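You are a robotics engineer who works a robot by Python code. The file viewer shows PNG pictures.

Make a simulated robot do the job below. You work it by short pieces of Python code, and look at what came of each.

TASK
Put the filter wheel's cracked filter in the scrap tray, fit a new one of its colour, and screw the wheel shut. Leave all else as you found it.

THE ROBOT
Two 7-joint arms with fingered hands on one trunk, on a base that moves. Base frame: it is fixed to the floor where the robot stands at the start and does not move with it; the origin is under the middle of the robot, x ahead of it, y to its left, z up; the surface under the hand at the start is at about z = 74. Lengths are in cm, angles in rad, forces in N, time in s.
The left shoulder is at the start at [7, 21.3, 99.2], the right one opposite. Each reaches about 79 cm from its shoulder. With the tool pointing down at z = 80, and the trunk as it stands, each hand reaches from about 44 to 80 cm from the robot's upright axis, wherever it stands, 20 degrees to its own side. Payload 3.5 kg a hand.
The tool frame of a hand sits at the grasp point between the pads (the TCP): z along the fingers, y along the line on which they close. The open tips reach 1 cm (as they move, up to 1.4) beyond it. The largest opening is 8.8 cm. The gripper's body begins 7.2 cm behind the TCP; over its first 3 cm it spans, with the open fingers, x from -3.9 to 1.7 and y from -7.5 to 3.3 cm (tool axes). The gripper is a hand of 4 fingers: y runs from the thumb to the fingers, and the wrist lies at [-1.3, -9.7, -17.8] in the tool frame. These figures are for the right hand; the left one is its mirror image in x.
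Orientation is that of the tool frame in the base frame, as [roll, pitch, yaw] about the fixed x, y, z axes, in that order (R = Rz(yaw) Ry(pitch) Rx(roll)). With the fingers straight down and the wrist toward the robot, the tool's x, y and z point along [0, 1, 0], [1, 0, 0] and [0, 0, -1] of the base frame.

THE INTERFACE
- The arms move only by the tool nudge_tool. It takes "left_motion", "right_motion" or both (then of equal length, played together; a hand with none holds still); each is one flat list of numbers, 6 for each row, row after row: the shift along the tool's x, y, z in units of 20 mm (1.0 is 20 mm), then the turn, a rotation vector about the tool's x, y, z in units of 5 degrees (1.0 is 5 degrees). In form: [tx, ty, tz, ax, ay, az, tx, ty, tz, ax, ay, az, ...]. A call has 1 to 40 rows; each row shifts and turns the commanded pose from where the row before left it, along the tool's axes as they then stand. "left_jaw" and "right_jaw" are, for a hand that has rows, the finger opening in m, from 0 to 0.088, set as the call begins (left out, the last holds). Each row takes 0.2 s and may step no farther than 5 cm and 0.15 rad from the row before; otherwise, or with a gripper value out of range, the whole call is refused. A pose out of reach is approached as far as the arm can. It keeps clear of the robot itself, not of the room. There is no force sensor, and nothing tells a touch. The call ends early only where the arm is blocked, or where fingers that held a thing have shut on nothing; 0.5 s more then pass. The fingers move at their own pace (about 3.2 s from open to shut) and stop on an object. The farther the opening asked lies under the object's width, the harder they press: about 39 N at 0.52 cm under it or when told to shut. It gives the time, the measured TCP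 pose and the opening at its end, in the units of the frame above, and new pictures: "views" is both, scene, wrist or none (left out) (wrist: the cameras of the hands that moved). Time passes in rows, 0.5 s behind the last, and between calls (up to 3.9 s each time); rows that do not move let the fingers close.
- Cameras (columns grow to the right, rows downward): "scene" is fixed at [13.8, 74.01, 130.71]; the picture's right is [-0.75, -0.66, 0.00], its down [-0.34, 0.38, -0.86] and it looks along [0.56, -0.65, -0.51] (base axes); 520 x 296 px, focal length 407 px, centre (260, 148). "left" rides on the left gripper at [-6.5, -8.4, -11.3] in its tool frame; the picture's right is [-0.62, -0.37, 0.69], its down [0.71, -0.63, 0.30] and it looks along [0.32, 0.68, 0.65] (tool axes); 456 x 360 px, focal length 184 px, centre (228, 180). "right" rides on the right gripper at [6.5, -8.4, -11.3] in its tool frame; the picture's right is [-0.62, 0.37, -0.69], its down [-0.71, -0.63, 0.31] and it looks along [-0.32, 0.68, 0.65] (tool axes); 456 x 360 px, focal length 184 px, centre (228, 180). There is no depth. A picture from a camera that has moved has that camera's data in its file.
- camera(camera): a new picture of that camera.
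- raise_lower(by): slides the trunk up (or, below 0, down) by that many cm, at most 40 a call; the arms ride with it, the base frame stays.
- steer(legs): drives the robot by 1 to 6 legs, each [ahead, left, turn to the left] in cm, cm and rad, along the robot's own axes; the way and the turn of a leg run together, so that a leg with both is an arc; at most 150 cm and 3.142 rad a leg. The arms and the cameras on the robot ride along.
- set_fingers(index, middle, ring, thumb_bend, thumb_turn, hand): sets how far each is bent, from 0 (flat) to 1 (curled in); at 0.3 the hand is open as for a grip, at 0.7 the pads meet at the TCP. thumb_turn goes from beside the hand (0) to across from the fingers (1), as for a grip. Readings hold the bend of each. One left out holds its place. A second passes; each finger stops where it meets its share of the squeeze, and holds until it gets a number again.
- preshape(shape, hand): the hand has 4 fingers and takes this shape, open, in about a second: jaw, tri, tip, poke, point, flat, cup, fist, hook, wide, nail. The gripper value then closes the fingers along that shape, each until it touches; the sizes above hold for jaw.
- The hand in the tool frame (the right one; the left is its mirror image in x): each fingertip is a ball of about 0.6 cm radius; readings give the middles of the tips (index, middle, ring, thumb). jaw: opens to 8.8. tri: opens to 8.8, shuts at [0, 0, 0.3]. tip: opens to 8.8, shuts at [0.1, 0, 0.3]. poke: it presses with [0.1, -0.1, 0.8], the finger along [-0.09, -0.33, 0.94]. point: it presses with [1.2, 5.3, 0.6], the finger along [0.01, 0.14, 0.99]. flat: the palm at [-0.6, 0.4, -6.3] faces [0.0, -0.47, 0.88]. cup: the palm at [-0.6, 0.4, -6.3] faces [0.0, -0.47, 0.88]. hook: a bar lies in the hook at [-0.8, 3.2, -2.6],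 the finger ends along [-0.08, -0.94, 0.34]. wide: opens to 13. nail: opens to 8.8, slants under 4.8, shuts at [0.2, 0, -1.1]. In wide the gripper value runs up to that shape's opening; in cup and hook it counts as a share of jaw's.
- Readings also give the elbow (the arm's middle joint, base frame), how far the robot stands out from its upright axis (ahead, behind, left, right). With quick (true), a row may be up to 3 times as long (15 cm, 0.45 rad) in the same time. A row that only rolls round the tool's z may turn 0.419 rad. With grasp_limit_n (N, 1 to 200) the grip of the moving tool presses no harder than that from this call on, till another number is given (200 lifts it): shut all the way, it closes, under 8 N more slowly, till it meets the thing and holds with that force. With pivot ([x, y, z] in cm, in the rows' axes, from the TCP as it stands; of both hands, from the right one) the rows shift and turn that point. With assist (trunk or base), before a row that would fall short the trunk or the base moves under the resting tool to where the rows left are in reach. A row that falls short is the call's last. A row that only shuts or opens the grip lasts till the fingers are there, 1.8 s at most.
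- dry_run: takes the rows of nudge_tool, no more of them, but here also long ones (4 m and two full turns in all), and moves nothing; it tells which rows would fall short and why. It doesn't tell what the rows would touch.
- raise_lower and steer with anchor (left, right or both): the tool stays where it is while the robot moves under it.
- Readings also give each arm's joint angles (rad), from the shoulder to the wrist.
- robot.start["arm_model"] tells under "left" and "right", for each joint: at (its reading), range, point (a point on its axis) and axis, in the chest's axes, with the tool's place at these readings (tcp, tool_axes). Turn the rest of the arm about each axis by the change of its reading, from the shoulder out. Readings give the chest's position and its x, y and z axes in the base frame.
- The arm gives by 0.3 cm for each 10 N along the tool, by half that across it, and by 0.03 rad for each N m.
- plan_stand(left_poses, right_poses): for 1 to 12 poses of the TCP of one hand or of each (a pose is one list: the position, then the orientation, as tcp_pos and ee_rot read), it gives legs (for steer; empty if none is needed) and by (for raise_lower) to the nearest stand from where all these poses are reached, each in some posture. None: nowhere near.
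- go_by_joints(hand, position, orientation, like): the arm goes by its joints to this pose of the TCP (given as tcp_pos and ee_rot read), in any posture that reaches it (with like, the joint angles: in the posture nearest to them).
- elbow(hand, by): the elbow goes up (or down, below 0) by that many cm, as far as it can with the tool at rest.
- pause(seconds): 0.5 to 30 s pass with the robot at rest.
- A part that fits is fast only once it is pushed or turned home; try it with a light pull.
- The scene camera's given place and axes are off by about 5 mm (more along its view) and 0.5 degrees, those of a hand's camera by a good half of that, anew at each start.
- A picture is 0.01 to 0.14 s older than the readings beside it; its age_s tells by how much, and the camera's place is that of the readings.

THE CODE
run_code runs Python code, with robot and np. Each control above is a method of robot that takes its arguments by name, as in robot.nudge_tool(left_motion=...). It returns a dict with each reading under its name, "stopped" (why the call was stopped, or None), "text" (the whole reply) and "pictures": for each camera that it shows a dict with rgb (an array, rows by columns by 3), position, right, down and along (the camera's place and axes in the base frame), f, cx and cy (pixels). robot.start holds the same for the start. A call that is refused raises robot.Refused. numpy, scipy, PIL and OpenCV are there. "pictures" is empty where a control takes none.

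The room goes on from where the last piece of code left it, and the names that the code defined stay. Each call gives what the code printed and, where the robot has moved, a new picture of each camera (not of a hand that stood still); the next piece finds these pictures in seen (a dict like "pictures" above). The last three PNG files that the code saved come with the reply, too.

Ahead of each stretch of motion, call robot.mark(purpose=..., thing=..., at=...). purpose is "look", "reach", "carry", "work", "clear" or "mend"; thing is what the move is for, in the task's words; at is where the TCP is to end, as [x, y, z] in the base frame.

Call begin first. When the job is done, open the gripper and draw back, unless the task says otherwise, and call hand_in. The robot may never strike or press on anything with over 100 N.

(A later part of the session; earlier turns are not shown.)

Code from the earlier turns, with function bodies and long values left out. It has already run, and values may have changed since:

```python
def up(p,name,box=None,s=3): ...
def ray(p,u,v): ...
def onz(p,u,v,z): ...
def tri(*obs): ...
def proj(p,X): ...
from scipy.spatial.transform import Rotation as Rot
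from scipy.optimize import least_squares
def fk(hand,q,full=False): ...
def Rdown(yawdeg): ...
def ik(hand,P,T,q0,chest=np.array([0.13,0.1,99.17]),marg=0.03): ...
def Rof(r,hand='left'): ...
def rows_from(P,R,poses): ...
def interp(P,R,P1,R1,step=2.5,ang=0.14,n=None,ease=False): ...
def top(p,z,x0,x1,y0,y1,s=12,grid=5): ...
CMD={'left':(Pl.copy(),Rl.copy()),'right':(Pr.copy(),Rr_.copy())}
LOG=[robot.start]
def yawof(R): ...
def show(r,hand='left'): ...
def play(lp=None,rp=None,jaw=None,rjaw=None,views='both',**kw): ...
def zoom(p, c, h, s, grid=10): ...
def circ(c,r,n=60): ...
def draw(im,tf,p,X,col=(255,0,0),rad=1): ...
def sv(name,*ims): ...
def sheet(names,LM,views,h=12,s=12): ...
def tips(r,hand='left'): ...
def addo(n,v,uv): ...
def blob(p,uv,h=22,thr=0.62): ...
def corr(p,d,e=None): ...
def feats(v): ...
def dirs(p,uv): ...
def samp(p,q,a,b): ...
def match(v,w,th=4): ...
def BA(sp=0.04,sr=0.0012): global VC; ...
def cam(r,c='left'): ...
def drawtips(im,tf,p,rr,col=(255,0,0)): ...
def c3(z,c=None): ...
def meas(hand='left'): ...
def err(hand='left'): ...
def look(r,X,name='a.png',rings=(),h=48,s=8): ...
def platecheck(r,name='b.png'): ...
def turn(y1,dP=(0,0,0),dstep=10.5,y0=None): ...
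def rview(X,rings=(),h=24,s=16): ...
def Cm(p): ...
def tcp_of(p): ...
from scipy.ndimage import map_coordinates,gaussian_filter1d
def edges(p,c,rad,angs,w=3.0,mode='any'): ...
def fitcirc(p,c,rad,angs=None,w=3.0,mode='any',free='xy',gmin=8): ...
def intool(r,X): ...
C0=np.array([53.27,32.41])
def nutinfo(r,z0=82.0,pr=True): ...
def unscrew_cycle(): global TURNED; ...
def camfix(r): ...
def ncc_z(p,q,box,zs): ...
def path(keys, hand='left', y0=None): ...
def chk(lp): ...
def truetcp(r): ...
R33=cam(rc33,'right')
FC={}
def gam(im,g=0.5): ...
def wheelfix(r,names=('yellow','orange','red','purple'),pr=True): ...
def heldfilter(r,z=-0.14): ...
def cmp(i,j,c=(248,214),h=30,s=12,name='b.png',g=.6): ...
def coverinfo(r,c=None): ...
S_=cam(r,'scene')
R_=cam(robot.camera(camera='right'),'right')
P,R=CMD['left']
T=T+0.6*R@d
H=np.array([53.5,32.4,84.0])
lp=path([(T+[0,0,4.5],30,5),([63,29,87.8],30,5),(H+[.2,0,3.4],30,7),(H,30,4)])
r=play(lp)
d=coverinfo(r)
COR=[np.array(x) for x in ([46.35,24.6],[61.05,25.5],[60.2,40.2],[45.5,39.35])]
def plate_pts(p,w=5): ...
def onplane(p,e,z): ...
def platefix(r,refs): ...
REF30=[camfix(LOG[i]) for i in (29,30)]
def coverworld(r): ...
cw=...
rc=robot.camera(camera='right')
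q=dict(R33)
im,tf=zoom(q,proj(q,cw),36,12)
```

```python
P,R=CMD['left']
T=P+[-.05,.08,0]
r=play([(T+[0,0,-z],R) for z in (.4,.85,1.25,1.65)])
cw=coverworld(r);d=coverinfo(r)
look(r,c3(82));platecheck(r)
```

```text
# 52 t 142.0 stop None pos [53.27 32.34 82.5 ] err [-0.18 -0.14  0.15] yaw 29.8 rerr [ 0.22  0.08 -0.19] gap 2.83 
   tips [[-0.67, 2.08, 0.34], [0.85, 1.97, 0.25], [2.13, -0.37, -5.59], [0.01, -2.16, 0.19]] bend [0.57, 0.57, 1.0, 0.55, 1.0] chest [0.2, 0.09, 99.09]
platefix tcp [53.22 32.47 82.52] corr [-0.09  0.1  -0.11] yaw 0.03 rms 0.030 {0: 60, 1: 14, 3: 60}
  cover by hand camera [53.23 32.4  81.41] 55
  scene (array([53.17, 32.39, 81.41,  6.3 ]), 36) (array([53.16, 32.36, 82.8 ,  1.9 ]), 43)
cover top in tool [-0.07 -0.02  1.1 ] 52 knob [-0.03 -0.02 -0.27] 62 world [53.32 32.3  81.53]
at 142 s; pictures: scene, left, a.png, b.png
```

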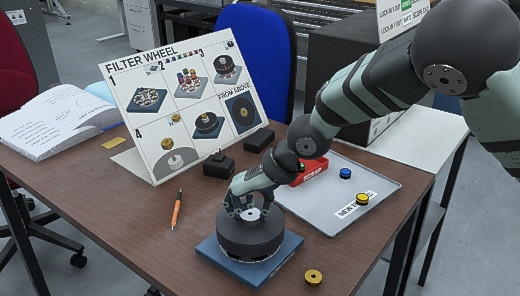

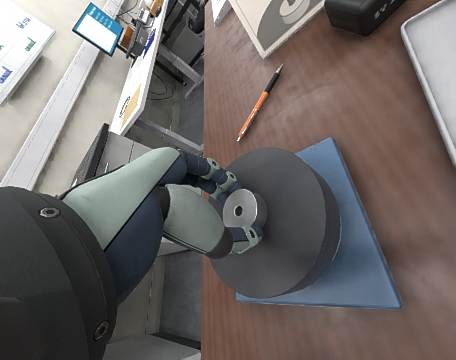

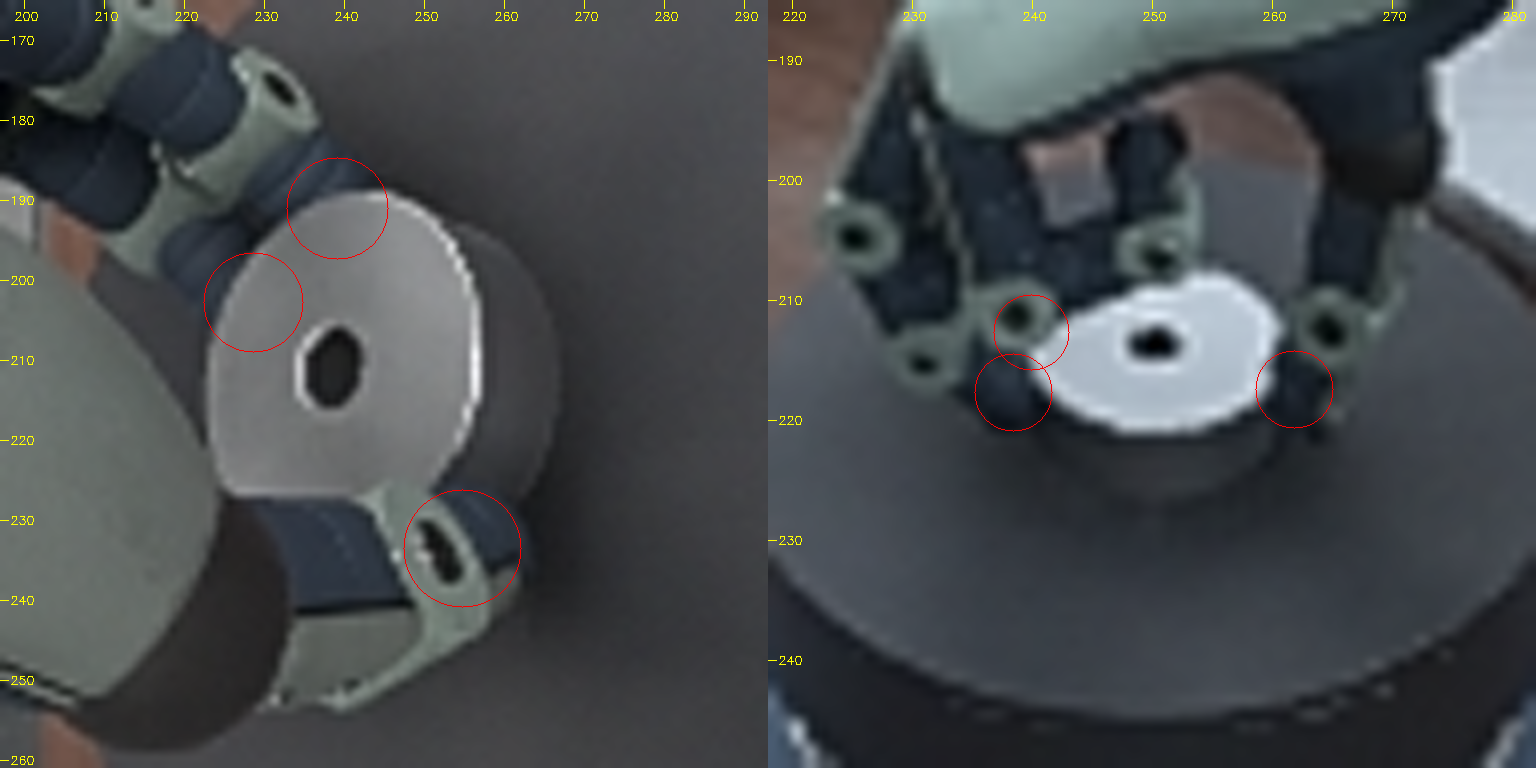

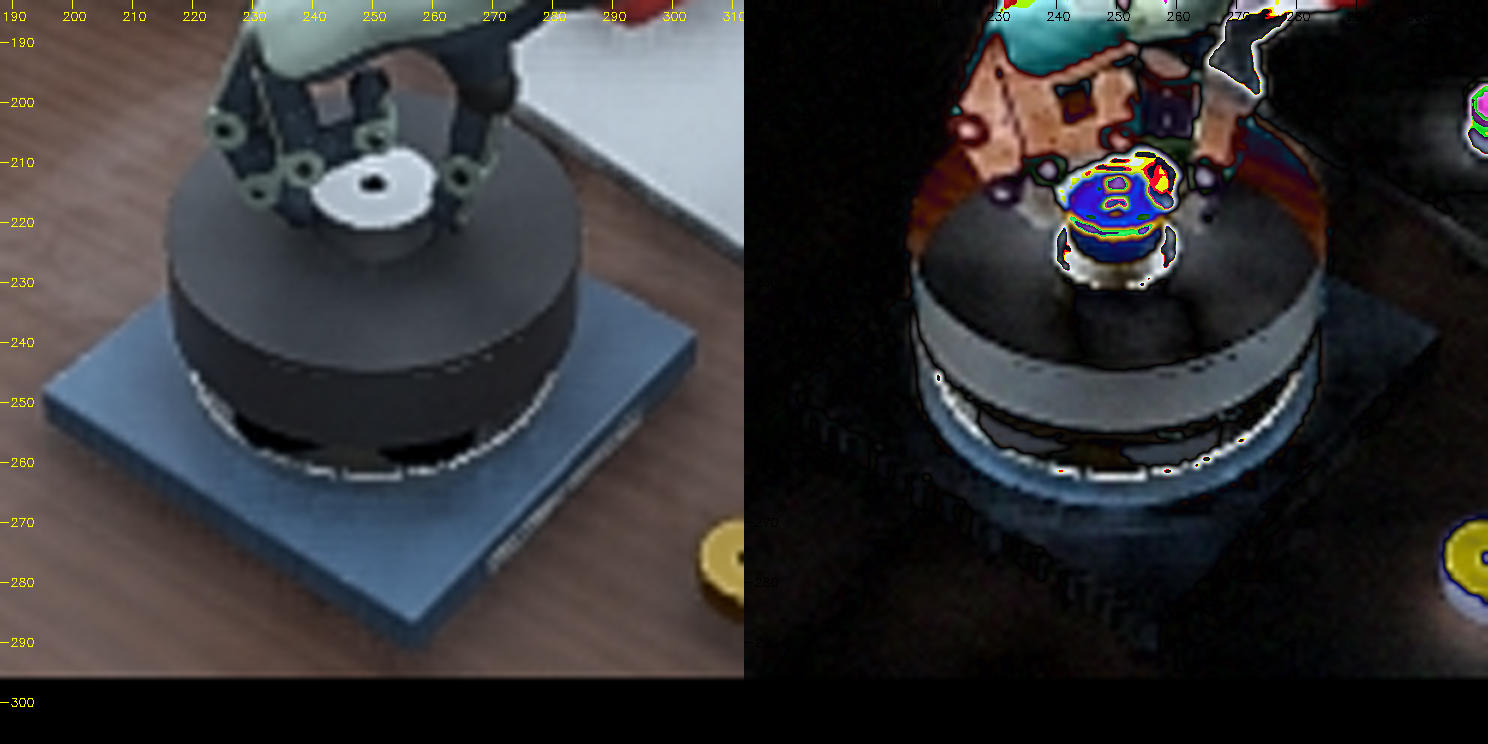

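```python
P,R=CMD['left']
T=P+[.04,.02,0]
r=play([(T+[0,0,-z],R) for z in (.4,.9,1.4,1.9,2.25,2.5)])
cw=coverworld(r);d=coverinfo(r)
look(r,c3(80));platecheck(r)
```

```text
# 53 t 143.4 stop None pos [53.37 32.32 80.04] err [-0.12 -0.18  0.19] yaw 29.8 rerr [ 0.12  0.03 -0.19] gap 2.83 
   tips [[-0.67, 2.08, 0.34], [0.85, 1.97, 0.25], [2.13, -0.37, -5.59], [0.01, -2.16, 0.19]] bend [0.57, 0.57, 1.0, 0.55, 1.0] chest [0.18, 0.07, 99.1]
platefix tcp [53.31 32.49 80.05] corr [-0.01 -0.   -0.03] yaw 0.02 rms 0.045 {0: 60, 1: 17, 2: 6, 3: 60}
  cover by hand camera [53.27 32.45 78.98] 60
  scene (array([53.28, 32.4 , 78.98,  6.3 ]), 38) (array([53.31, 32.36, 80.37,  1.9 ]), 48)
cover top in tool [-0.02 -0.06  1.07] 60 knob [-0.03 -0.03 -0.3 ] 63 world [53.28 32.45 79.01]
at 143 s; pictures: scene, left, a.png, b.png
```

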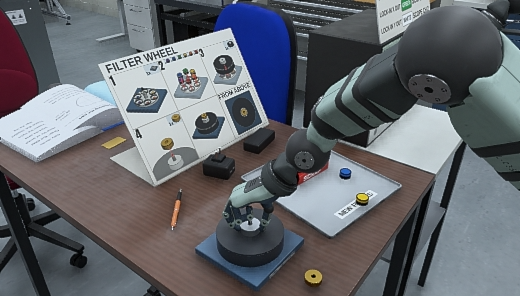

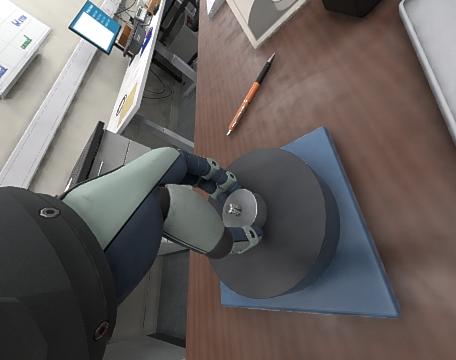

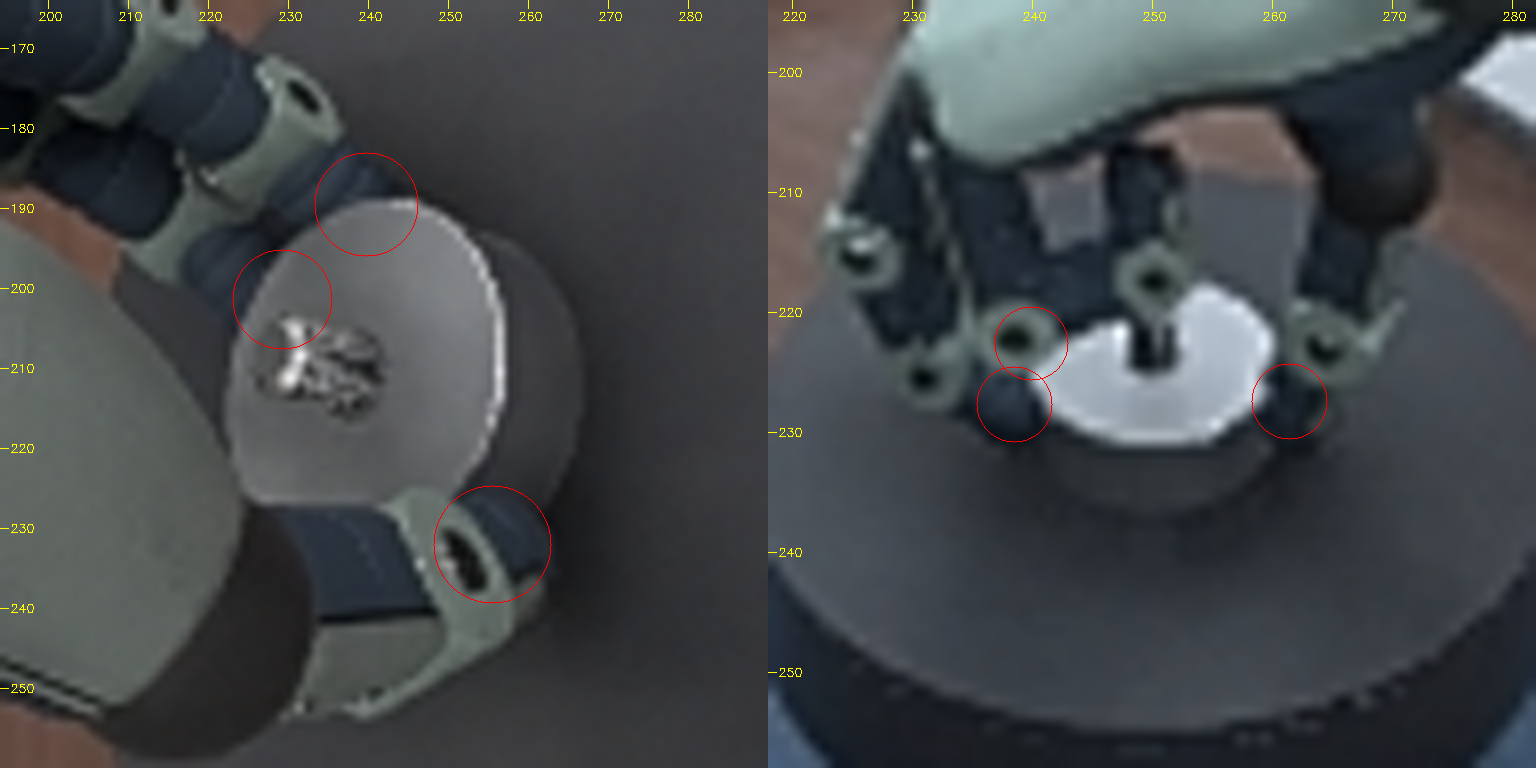

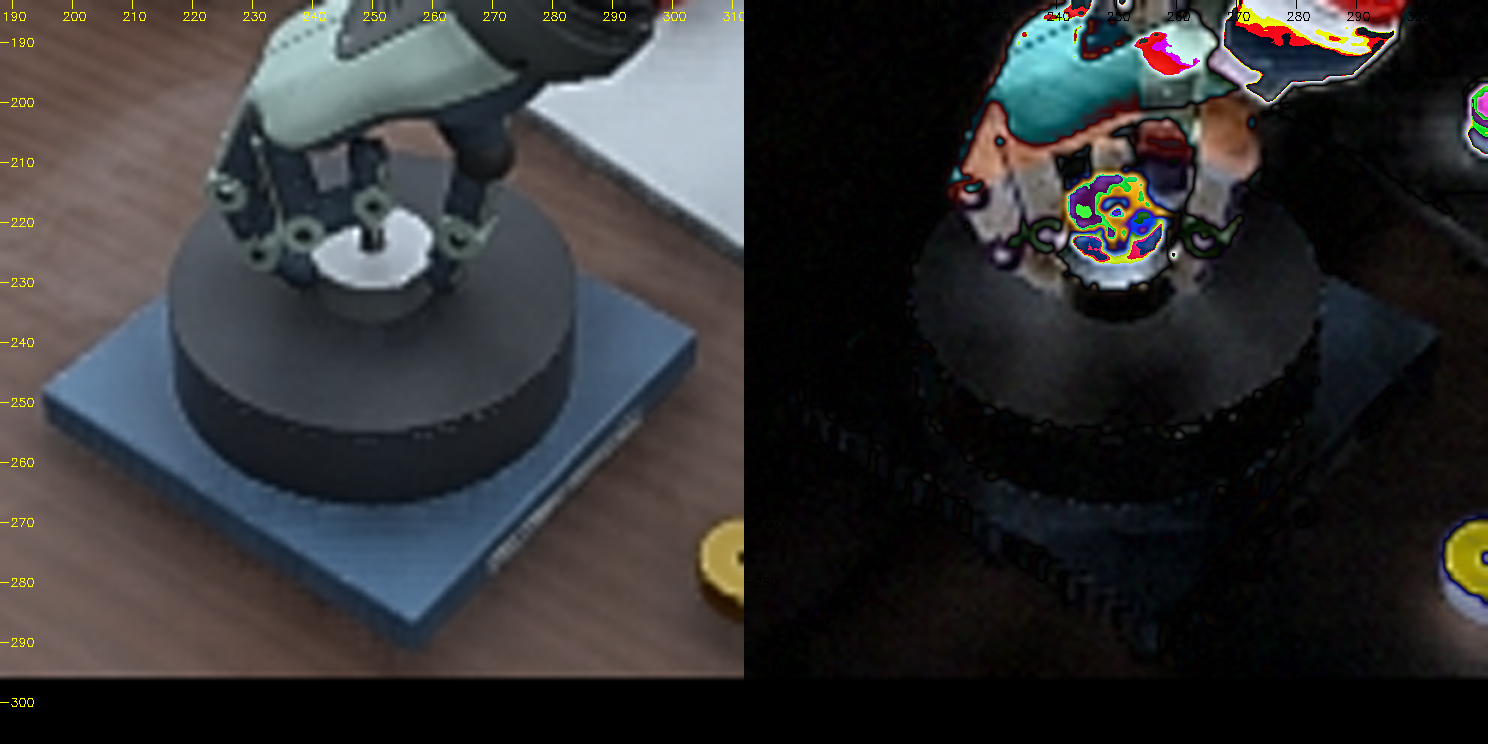

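```python
S_=cam(r,'scene')
xs,_=fitcirc(S_,[39.85,31.0,75.7],1.52,w=2.5,mode='gold',free='xy');print(xs)
P,R=CMD['left']
robot.mark(purpose='clear',thing="filter wheel's cover",at=(P+[0,0,.2]).tolist())
r=play([(P+[0,0,.17],R)]*4,jaw=0.048)
NP=np.array([xs[0],xs[1],75.42])
robot.mark(purpose='reach',thing='thumb nut',at=NP.tolist())
lp=path([(P+[-.2,0,3.8],33,3),([45,31.5,84],62,5),(NP+[.1,0.1,5],84,4),(NP+[.1,.1,2.2],85,3)])
chk(lp)
r=play(lp)
def heldnut(r,c=None,z=-0.28,free='xyr'):
    p=cam(r);P,R=tcp_of(r['pictures']['left'])
    x,k=fitcirc(p,P+R@[0,0,z] if c is None else c,1.52,w=4,mode='gold',free=free)
    print('nut in tool',intool(r,x[:3]),'r %.3f'%x[3],k,'px',proj(p,x[:3]),'tcp',P);return intool(r,x[:3])
d=heldnut(r,c=xs[:3])
look(r,NP,rings=[(xs[:3],1.5)])
```

```text
[39.63 31.21 75.7   1.52]
# 54 t 144.7 stop None pos [53.39 32.3  80.01] err [-0.1  -0.2  -0.01] yaw 29.8 rerr [ 0.18  0.14 -0.19] gap 4.67 
   tips [[-0.88, 3.03, 0.31], [0.75, 3.0, 0.32], [2.15, -0.41, -5.12], [-0.04, -3.07, 0.18]] bend [0.48, 0.48, 0.99, 0.51, 1.0] chest [0.18, 0.07, 99.09]
rows 15 max step 2.15 cm max turn 0.124
every row is in reach

# 55 t 148.2 stop None pos [39.68 31.2  77.77] err [-0.05 -0.11  0.15] yaw 84.7 rerr [ 0.19 -0.19 -0.3 ] gap 4.77 
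   tips [[-0.88, 3.03, 0.31], [0.75, 3.0, 0.32], [2.04, -0.54, -4.64], [-0.04, -3.07, 0.18]] bend [0.48, 0.48, 0.95, 0.5, 1.0] chest [0.16, 0.03, 99.07]
nut in tool [-0.33 -0.3   2.  ] r 1.505 75 px [258.55 215.79] tcp [39.43 31.25 77.7 ]
at 148 s; pictures: scene, left, a.png
```

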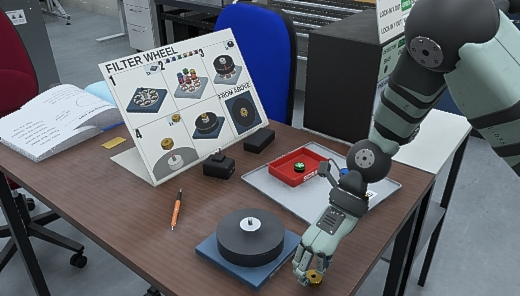

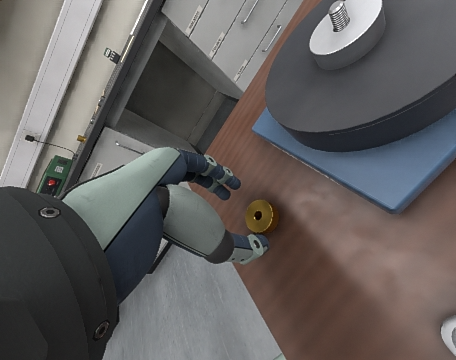

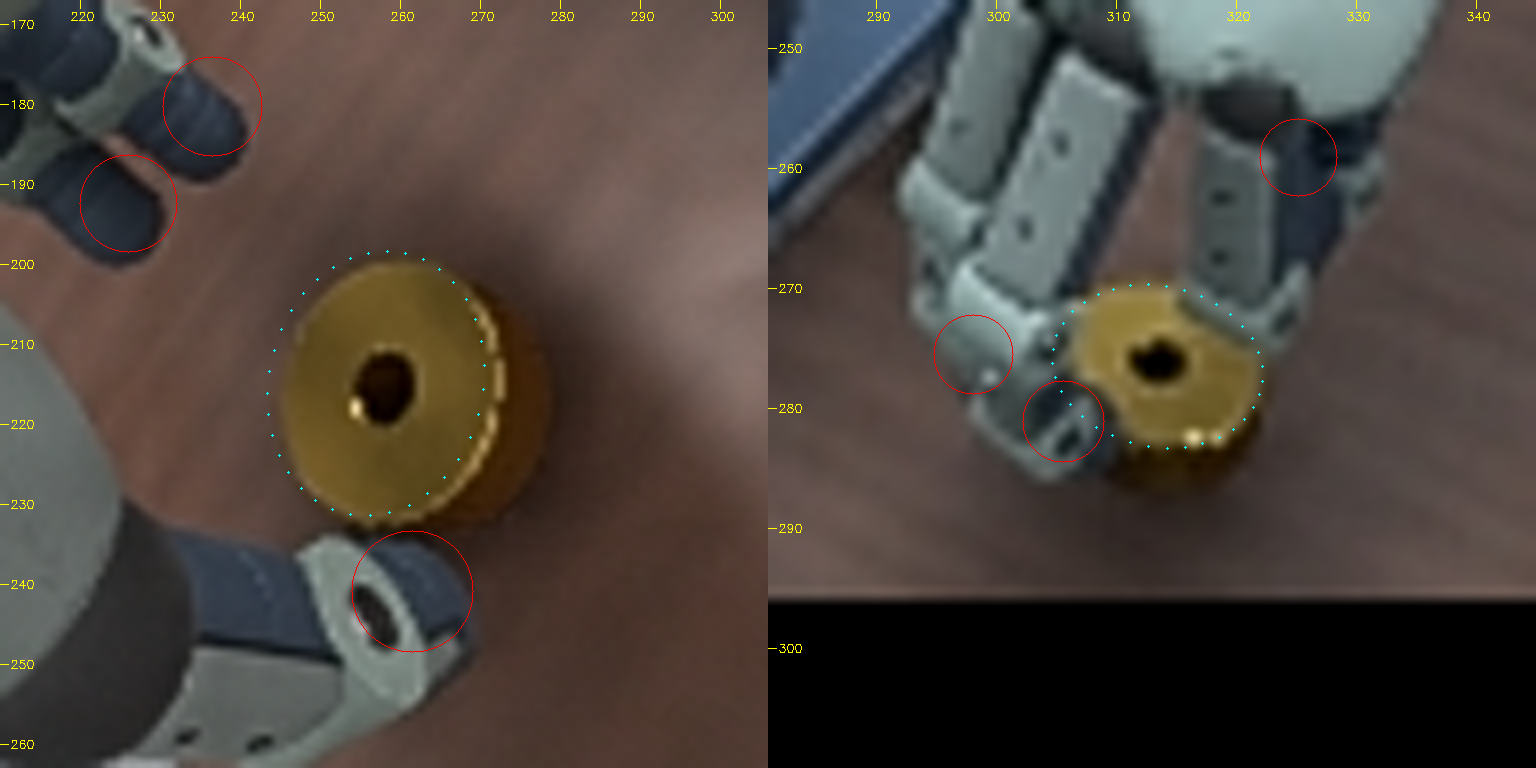

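```python
P,R=CMD['left']
T=P+R@np.array([-.26,-.21,2.36])
r=play([(T+[0,0,1.4],R),(T+[0,0,.4],R),(T,R)],jaw=0.042)
d=heldnut(r);d2=heldnut(r,free='xyz')
assert np.linalg.norm(d[:2])<0.35
T=T+R@np.r_[0.5*d[:2],0]
r=play([(T,R)]*5,jaw=0.0,grasp_limit_n=12);d=heldnut(r);d2=heldnut(r,free='xyz')
look(r,NP);cmp(27,len(LOG)-1,g=.8)
```

```text
# 56 t 149.3 stop None pos [39.84 30.89 75.42] err [-0.13 -0.19  0.16] yaw 84.7 rerr [ 0.19 -0.19 -0.3 ] gap 4.03 
   tips [[-0.67, 2.58, 0.22], [0.7, 2.69, 0.41], [2.04, -0.54, -4.64], [-0.02, -2.74, 0.32]] bend [0.51, 0.51, 0.95, 0.52, 1.0] chest [0.17, 0.03, 99.07]
nut in tool [-0.    0.05 -0.28] r 1.535 70 px [237.98 210.29] tcp [39.74 31.06 75.3 ]
nut in tool [-0.07 -0.04 -0.4 ] r 1.520 70 px [237.98 210.29] tcp [39.74 31.06 75.3 ]
# 57 t 151.5 stop None pos [39.85 30.9  75.39] err [-0.12 -0.2   0.13] yaw 84.7 rerr [ 0.19 -0.19 -0.3 ] gap 2.22 
   tips [[-0.74, 1.7, 0.25], [0.73, 1.74, 0.23], [2.08, -0.54, -5.21], [-0.03, -1.8, 0.3]] bend [0.6, 0.59, 1.0, 0.6, 1.0] chest [0.17, 0.03, 99.07]
nut in tool [ 0.05 -0.03 -0.28] r 1.539 60 px [238.   211.43] tcp [39.74 31.07 75.27]
nut in tool [-0.03 -0.14 -0.43] r 1.520 60 px [238.   211.44] tcp [39.74 31.07 75.27]
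at 152 s; pictures: scene, left, a.png, b.png
```

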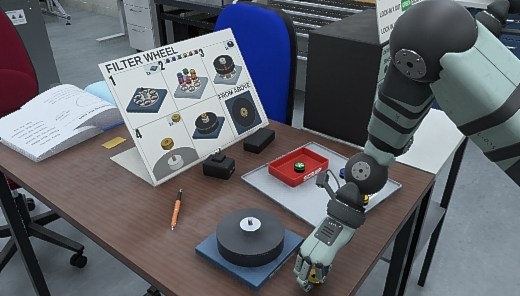

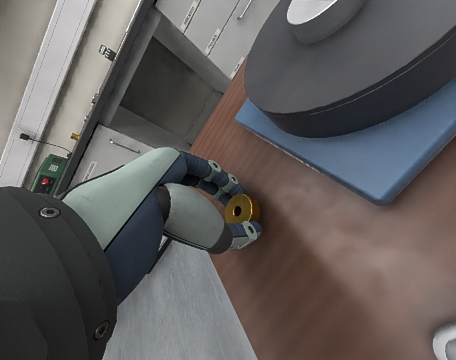

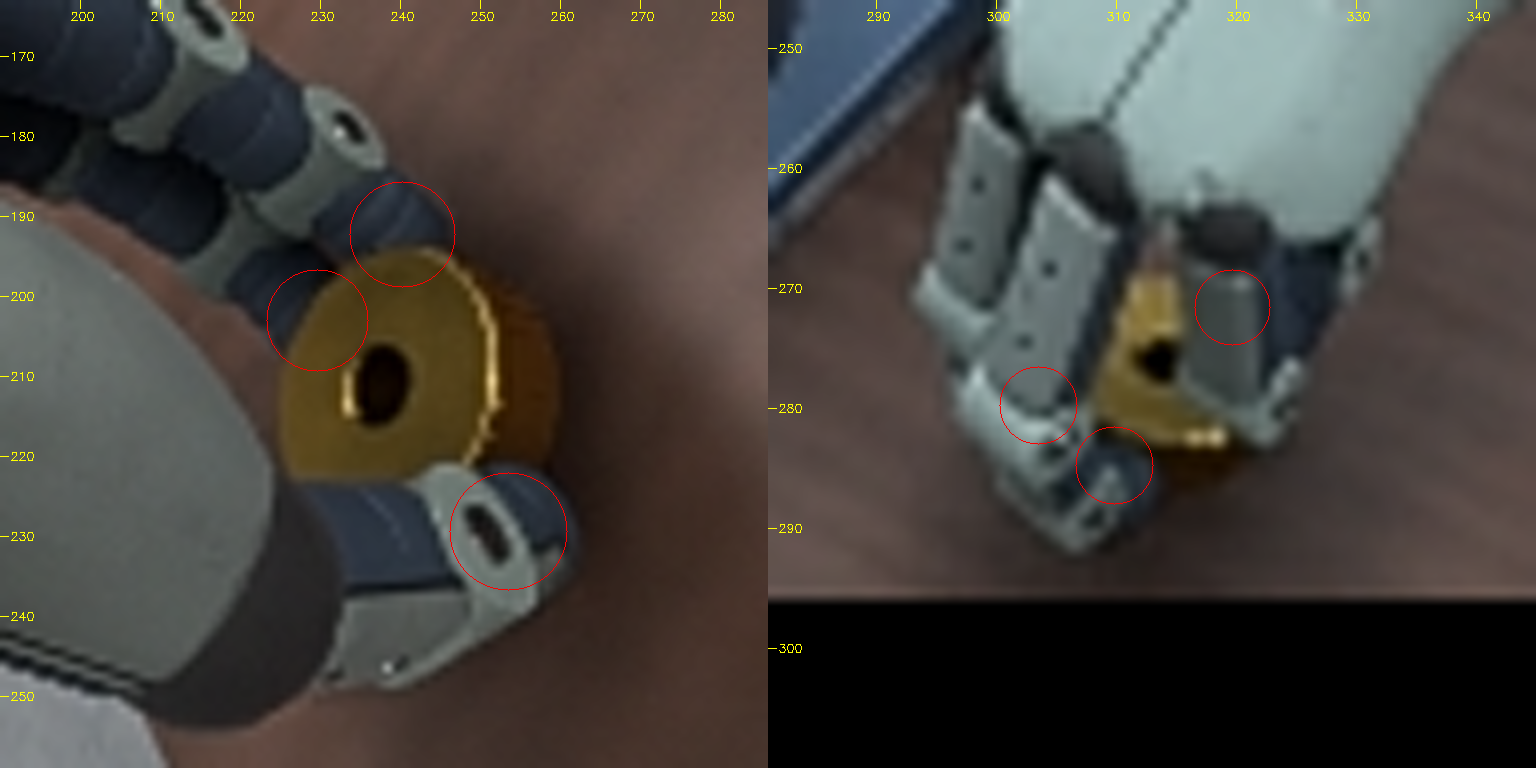

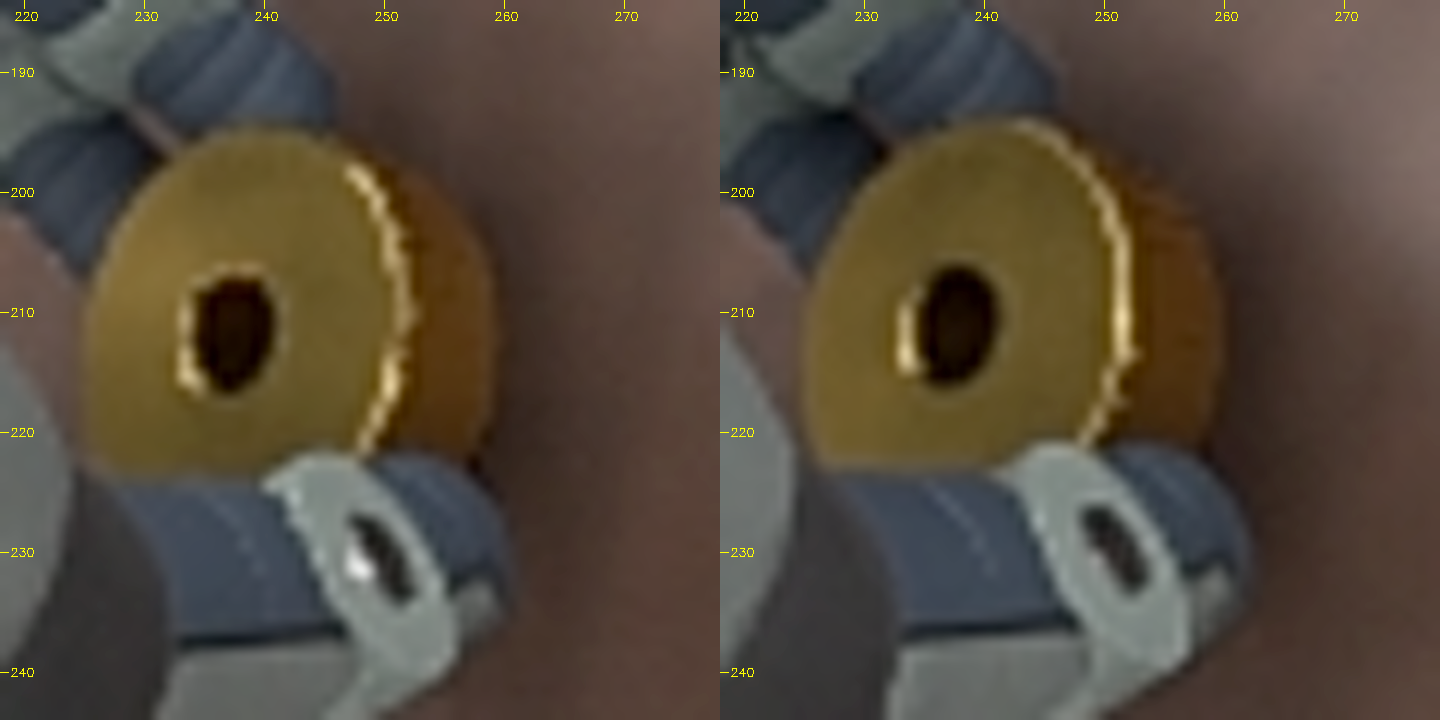

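```python
P,R=CMD['left']
robot.mark(purpose='carry',thing='thumb nut',at=[53.27,32.41,82.15])
H=np.array([53.42,32.52,83.35])
lp=path([(P+[0.2,0,4.5],87,4),([45,31.6,84.2],112,5),(H+[-.5,0,1.2],153,7),(H,160,3)])
chk(lp)
r=play(lp)
print([l for l in r['text'].split('\n') if 'allow' in l or 'left_joint' in l])
Pt=truetcp(r);d=heldnut(r,z=-0.36);d2=heldnut(r,free='xyz')
print('nut world',Pt+Rof(r)@d,Pt+Rof(r)@d2)
def rfix():
    rc=robot.camera(camera='right');q=cam(rc,'right')
    x,_=fitcirc(q,c3(79),6.3,w=2.5,free='xy');q['position']=q['position']-np.r_[x[:2]-C0,0];return q
def nutviews(r,zt,name='a.png'):
    ims=[]
    for p,h,s in ((camfix(r),32,8),(cam(r,'scene'),16,16),(rfix(),16,16)):
        im,tf=zoom(p,proj(p,c3(zt-1)),h,s)
        draw(im,tf,p,circ(c3(zt),1.52,36));draw(im,tf,p,circ(c3(zt),.4,12));draw(im,tf,p,circ(c3(80.37),1.9,36),col=(0,255,255))
        ims.append(im)
    sv(name,*ims)
nutviews(r,Pt[2]+.36)
```

```text
rows 19 max step 1.57 cm max turn 0.118
every row is in reach

# 58 t 155.8 stop None pos [53.27 32.29 83.58] err [-0.15 -0.23  0.23] yaw 160.2 rerr [-0.    0.16  0.22] gap 2.19 
   tips [[-0.74, 1.7, 0.25], [0.83, 1.64, 0.32], [2.09, -0.38, -5.54], [-0.03, -1.8, 0.3]] bend [0.6, 0.6, 1.0, 0.6, 1.0] chest [0.31, 0.08, 99.13]
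['left_joint angles: [1.876, -0.141, -0.515, 0.747, 0.791, -1.871, 1.761]', "left joints allow a turn about the tool's z of: [4.538, -1.745]"]
true tcp [53.22 32.48 83.48] 59 cmd [53.42 32.52 83.35]
nut in tool [ 0.09 -0.07 -0.36] r 1.528 56 px [237.26 211.9 ] tcp [53.1  32.37 83.56]
nut in tool [ 0.05 -0.12 -0.43] r 1.520 56 px [237.26 211.91] tcp [53.1  32.37 83.56]
nut world [53.25 32.38 83.84] [53.31 32.39 83.91]
at 156 s; pictures: scene, left, a.png
```

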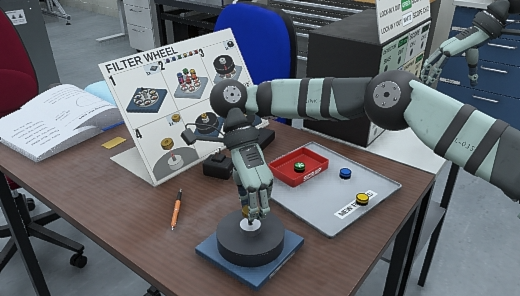

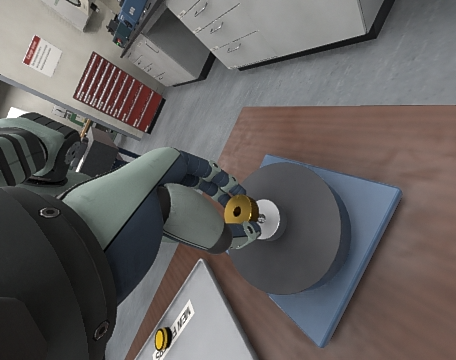

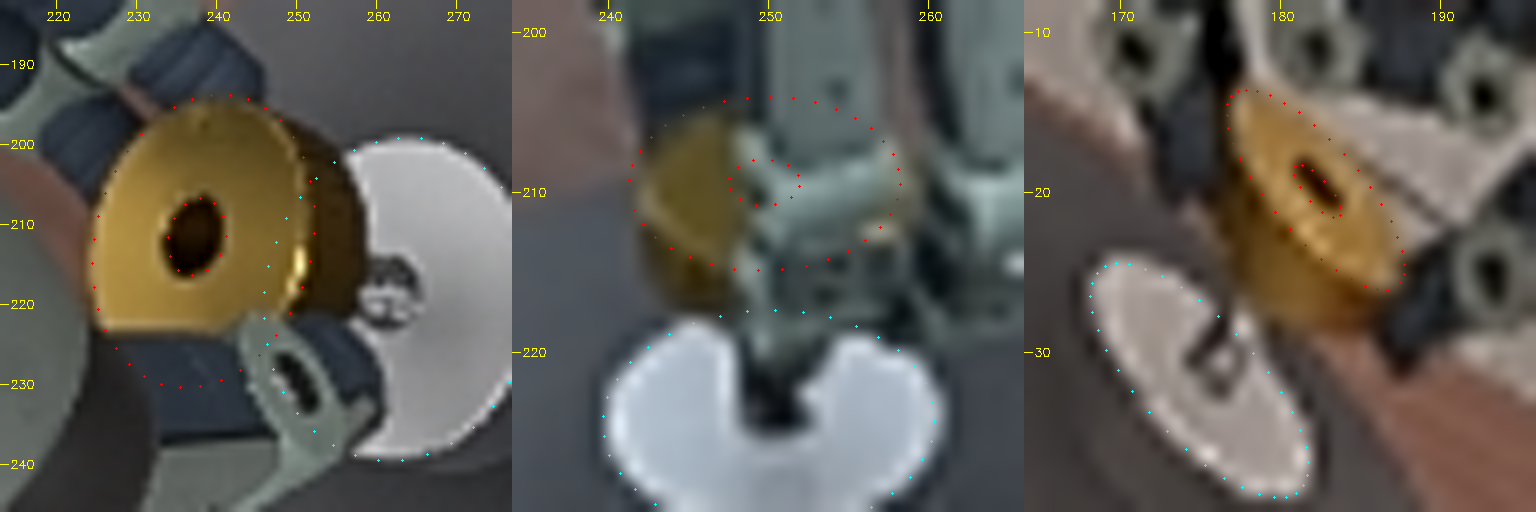

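```python
P,R=CMD['left']
T=P+[0.01,.03,0]
r=play([(T+[0,0,-z],R) for z in (.4,.8,1.15,1.45)])
Pt,zn=nutinfo(r,82.5);d=heldnut(r,z=-0.36)
nutviews(r,zn);platecheck(r)
```

```text
# 59 t 156.9 stop None pos [53.33 32.33 82.23] err [-0.1  -0.22  0.33] yaw 160.1 rerr [0.07 0.01 0.11] gap 2.18 
   tips [[-0.64, 1.66, 0.31], [0.83, 1.64, 0.32], [2.09, -0.38, -5.54], [-0.03, -1.8, 0.3]] bend [0.61, 0.6, 1.0, 0.6, 1.0] chest [0.26, -0.16, 99.24]
true tcp [53.28 32.52 82.1 ] nut top in tool [ 0.11 -0.03 -0.27] knob 80.38 nut 82.371 diff 1.988 r 1.54 60 46 61
nut in tool [ 0.06 -0.1  -0.36] r 1.533 61 px [237.6  211.92] tcp [53.16 32.39 82.17]
at 157 s; pictures: scene, left, a.png, b.png
```

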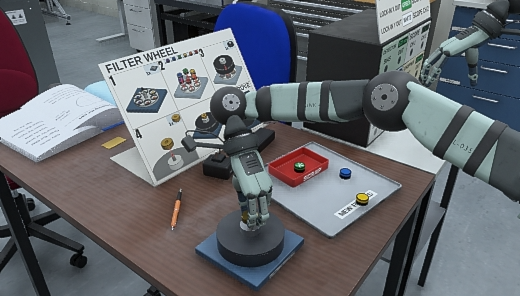

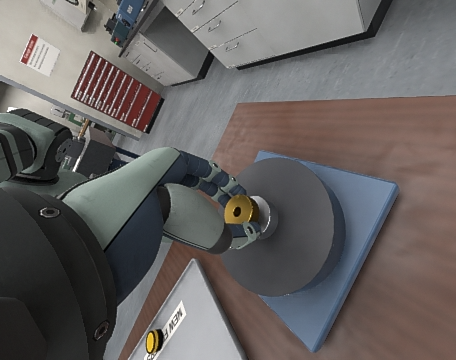

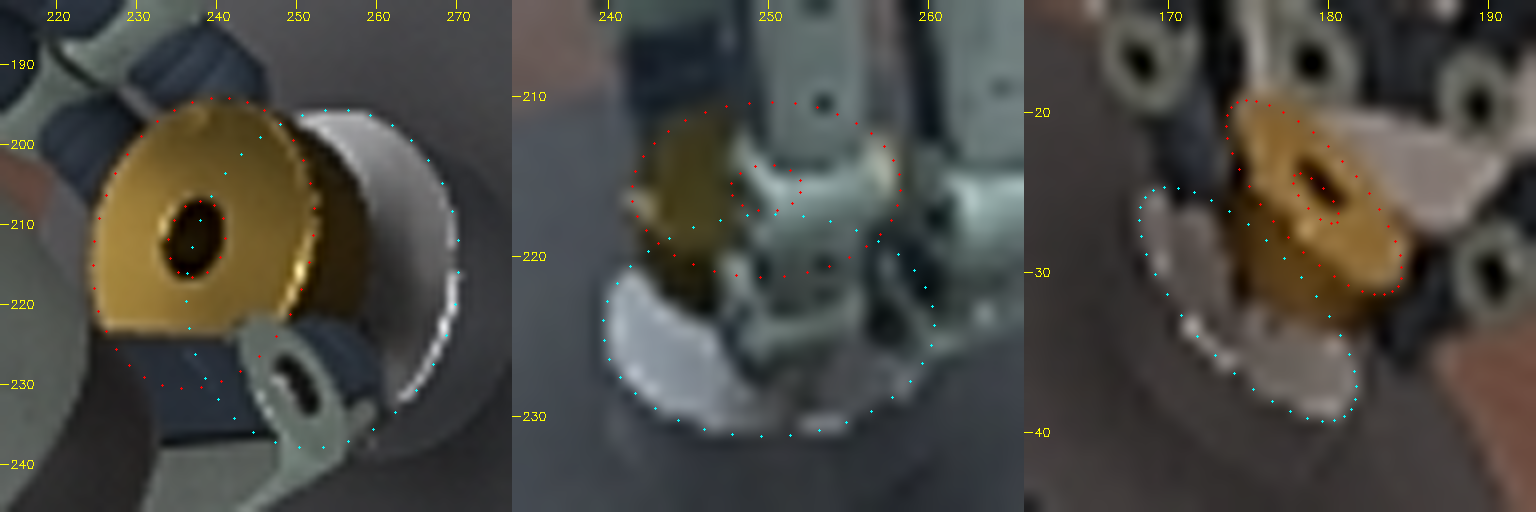

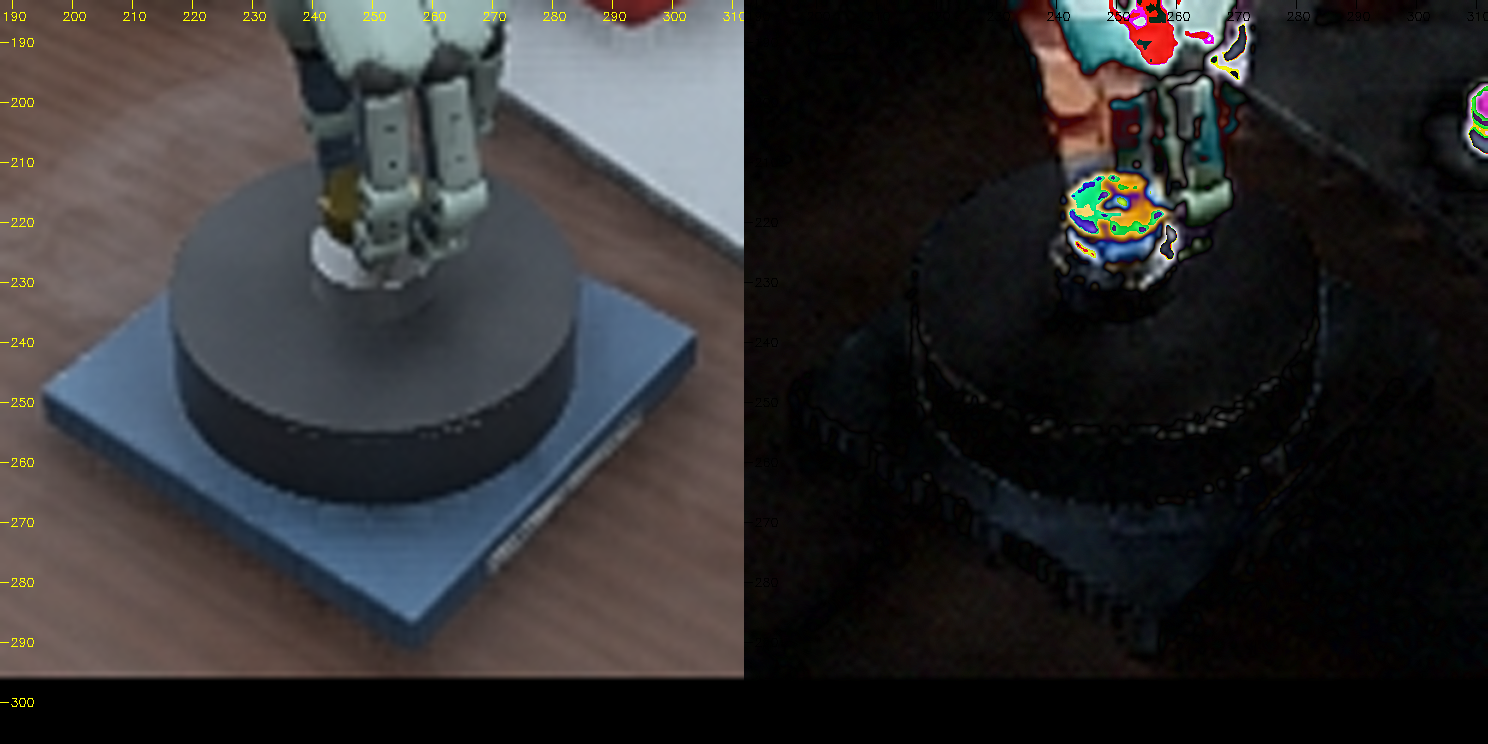

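```python
robot.mark(purpose='work',thing='thumb nut (screw the wheel shut)',at=[53.27,32.41,81.7])
lp=turn(-80,(0,-.04,-0.10),dstep=12);chk(lp)
r=play(lp);ON=240
def nutinfo2(r,z0):
    Pt,zn=nutinfo(r,z0)
    p=camfix(r);x,k=fitcirc(p,c3(zn),1.52,w=2,mode='gold',free='xyz')
    s=cam(r,'scene');y,k2=fitcirc(s,c3(zn),1.52,w=1.5,mode='gold',free='z',gmin=12)
    print('    free fit',x,k,'scene z',y[2].round(3),k2)
    return Pt,zn
for i,z in ((4,81.95),(9,82.04),(21,82.37),(24,82.45),(25,82.45)):nutinfo2(LOG[i],z)
print('now');Pt,zn=nutinfo2(r,82.35)
nutviews(r,zn);platecheck(r)
```

```text
rows 21 max step 0.01 cm max turn 0.209
every row is in reach

# 60 t 161.4 stop None pos [53.31 32.4  82.14] err [-0.12 -0.11  0.34] yaw -80.3 rerr [ 0.05 -0.11 -0.26] gap 2.11 
   tips [[-0.75, 1.78, 0.28], [0.83, 1.64, 0.32], [2.09, -0.38, -5.54], [-0.1, -1.73, 0.22]] bend [0.6, 0.6, 1.0, 0.61, 1.0] chest [0.21, 0.06, 99.21]
true tcp [53.38 32.59 81.8 ] nut top in tool [-0.13  0.15 -0.16] knob 80.39 nut 81.953 diff 1.563 r 1.52 58 49 87
    free fit [53.27 32.41 81.95  1.52] 87 scene z 82.028 36
true tcp [53.08 32.81 81.93] nut top in tool [ 0.12  0.43 -0.12] knob 80.36 nut 82.041 diff 1.677 r 1.52 53 53 79
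    free fit [53.29 32.41 82.02  1.52] 82 scene z 82.106 53
true tcp [53.25 32.36 82.08] nut top in tool [ 0.03 -0.04 -0.29] knob 80.37 nut 82.372 diff 2.000 r 1.52 63 42 86
    free fit [53.29 32.4  82.35  1.52] 85 scene z 82.445 47
true tcp [53.3  32.52 82.13] nut top in tool [-0.05  0.1  -0.31] knob 80.38 nut 82.448 diff 2.070 r 1.52 59 44 88
    free fit [53.25 32.43 82.48  1.52] 86 scene z 82.522 39
true tcp [53.23 32.37 82.15] nut top in tool [ 0.05 -0.04 -0.31] knob 80.37 nut 82.460 diff 2.089 r 1.51 60 43 63
    free fit [53.3  32.38 82.42  1.52] 63 scene z 82.509 41
now
true tcp [53.31 32.42 82.02] nut top in tool [-0.03  0.   -0.38] knob 80.37 nut 82.402 diff 2.035 r 1.51 61 42 48
    free fit [53.29 32.46 82.41  1.52] 63 scene z 82.425 33
at 161 s; pictures: scene, left, a.png, b.png
```

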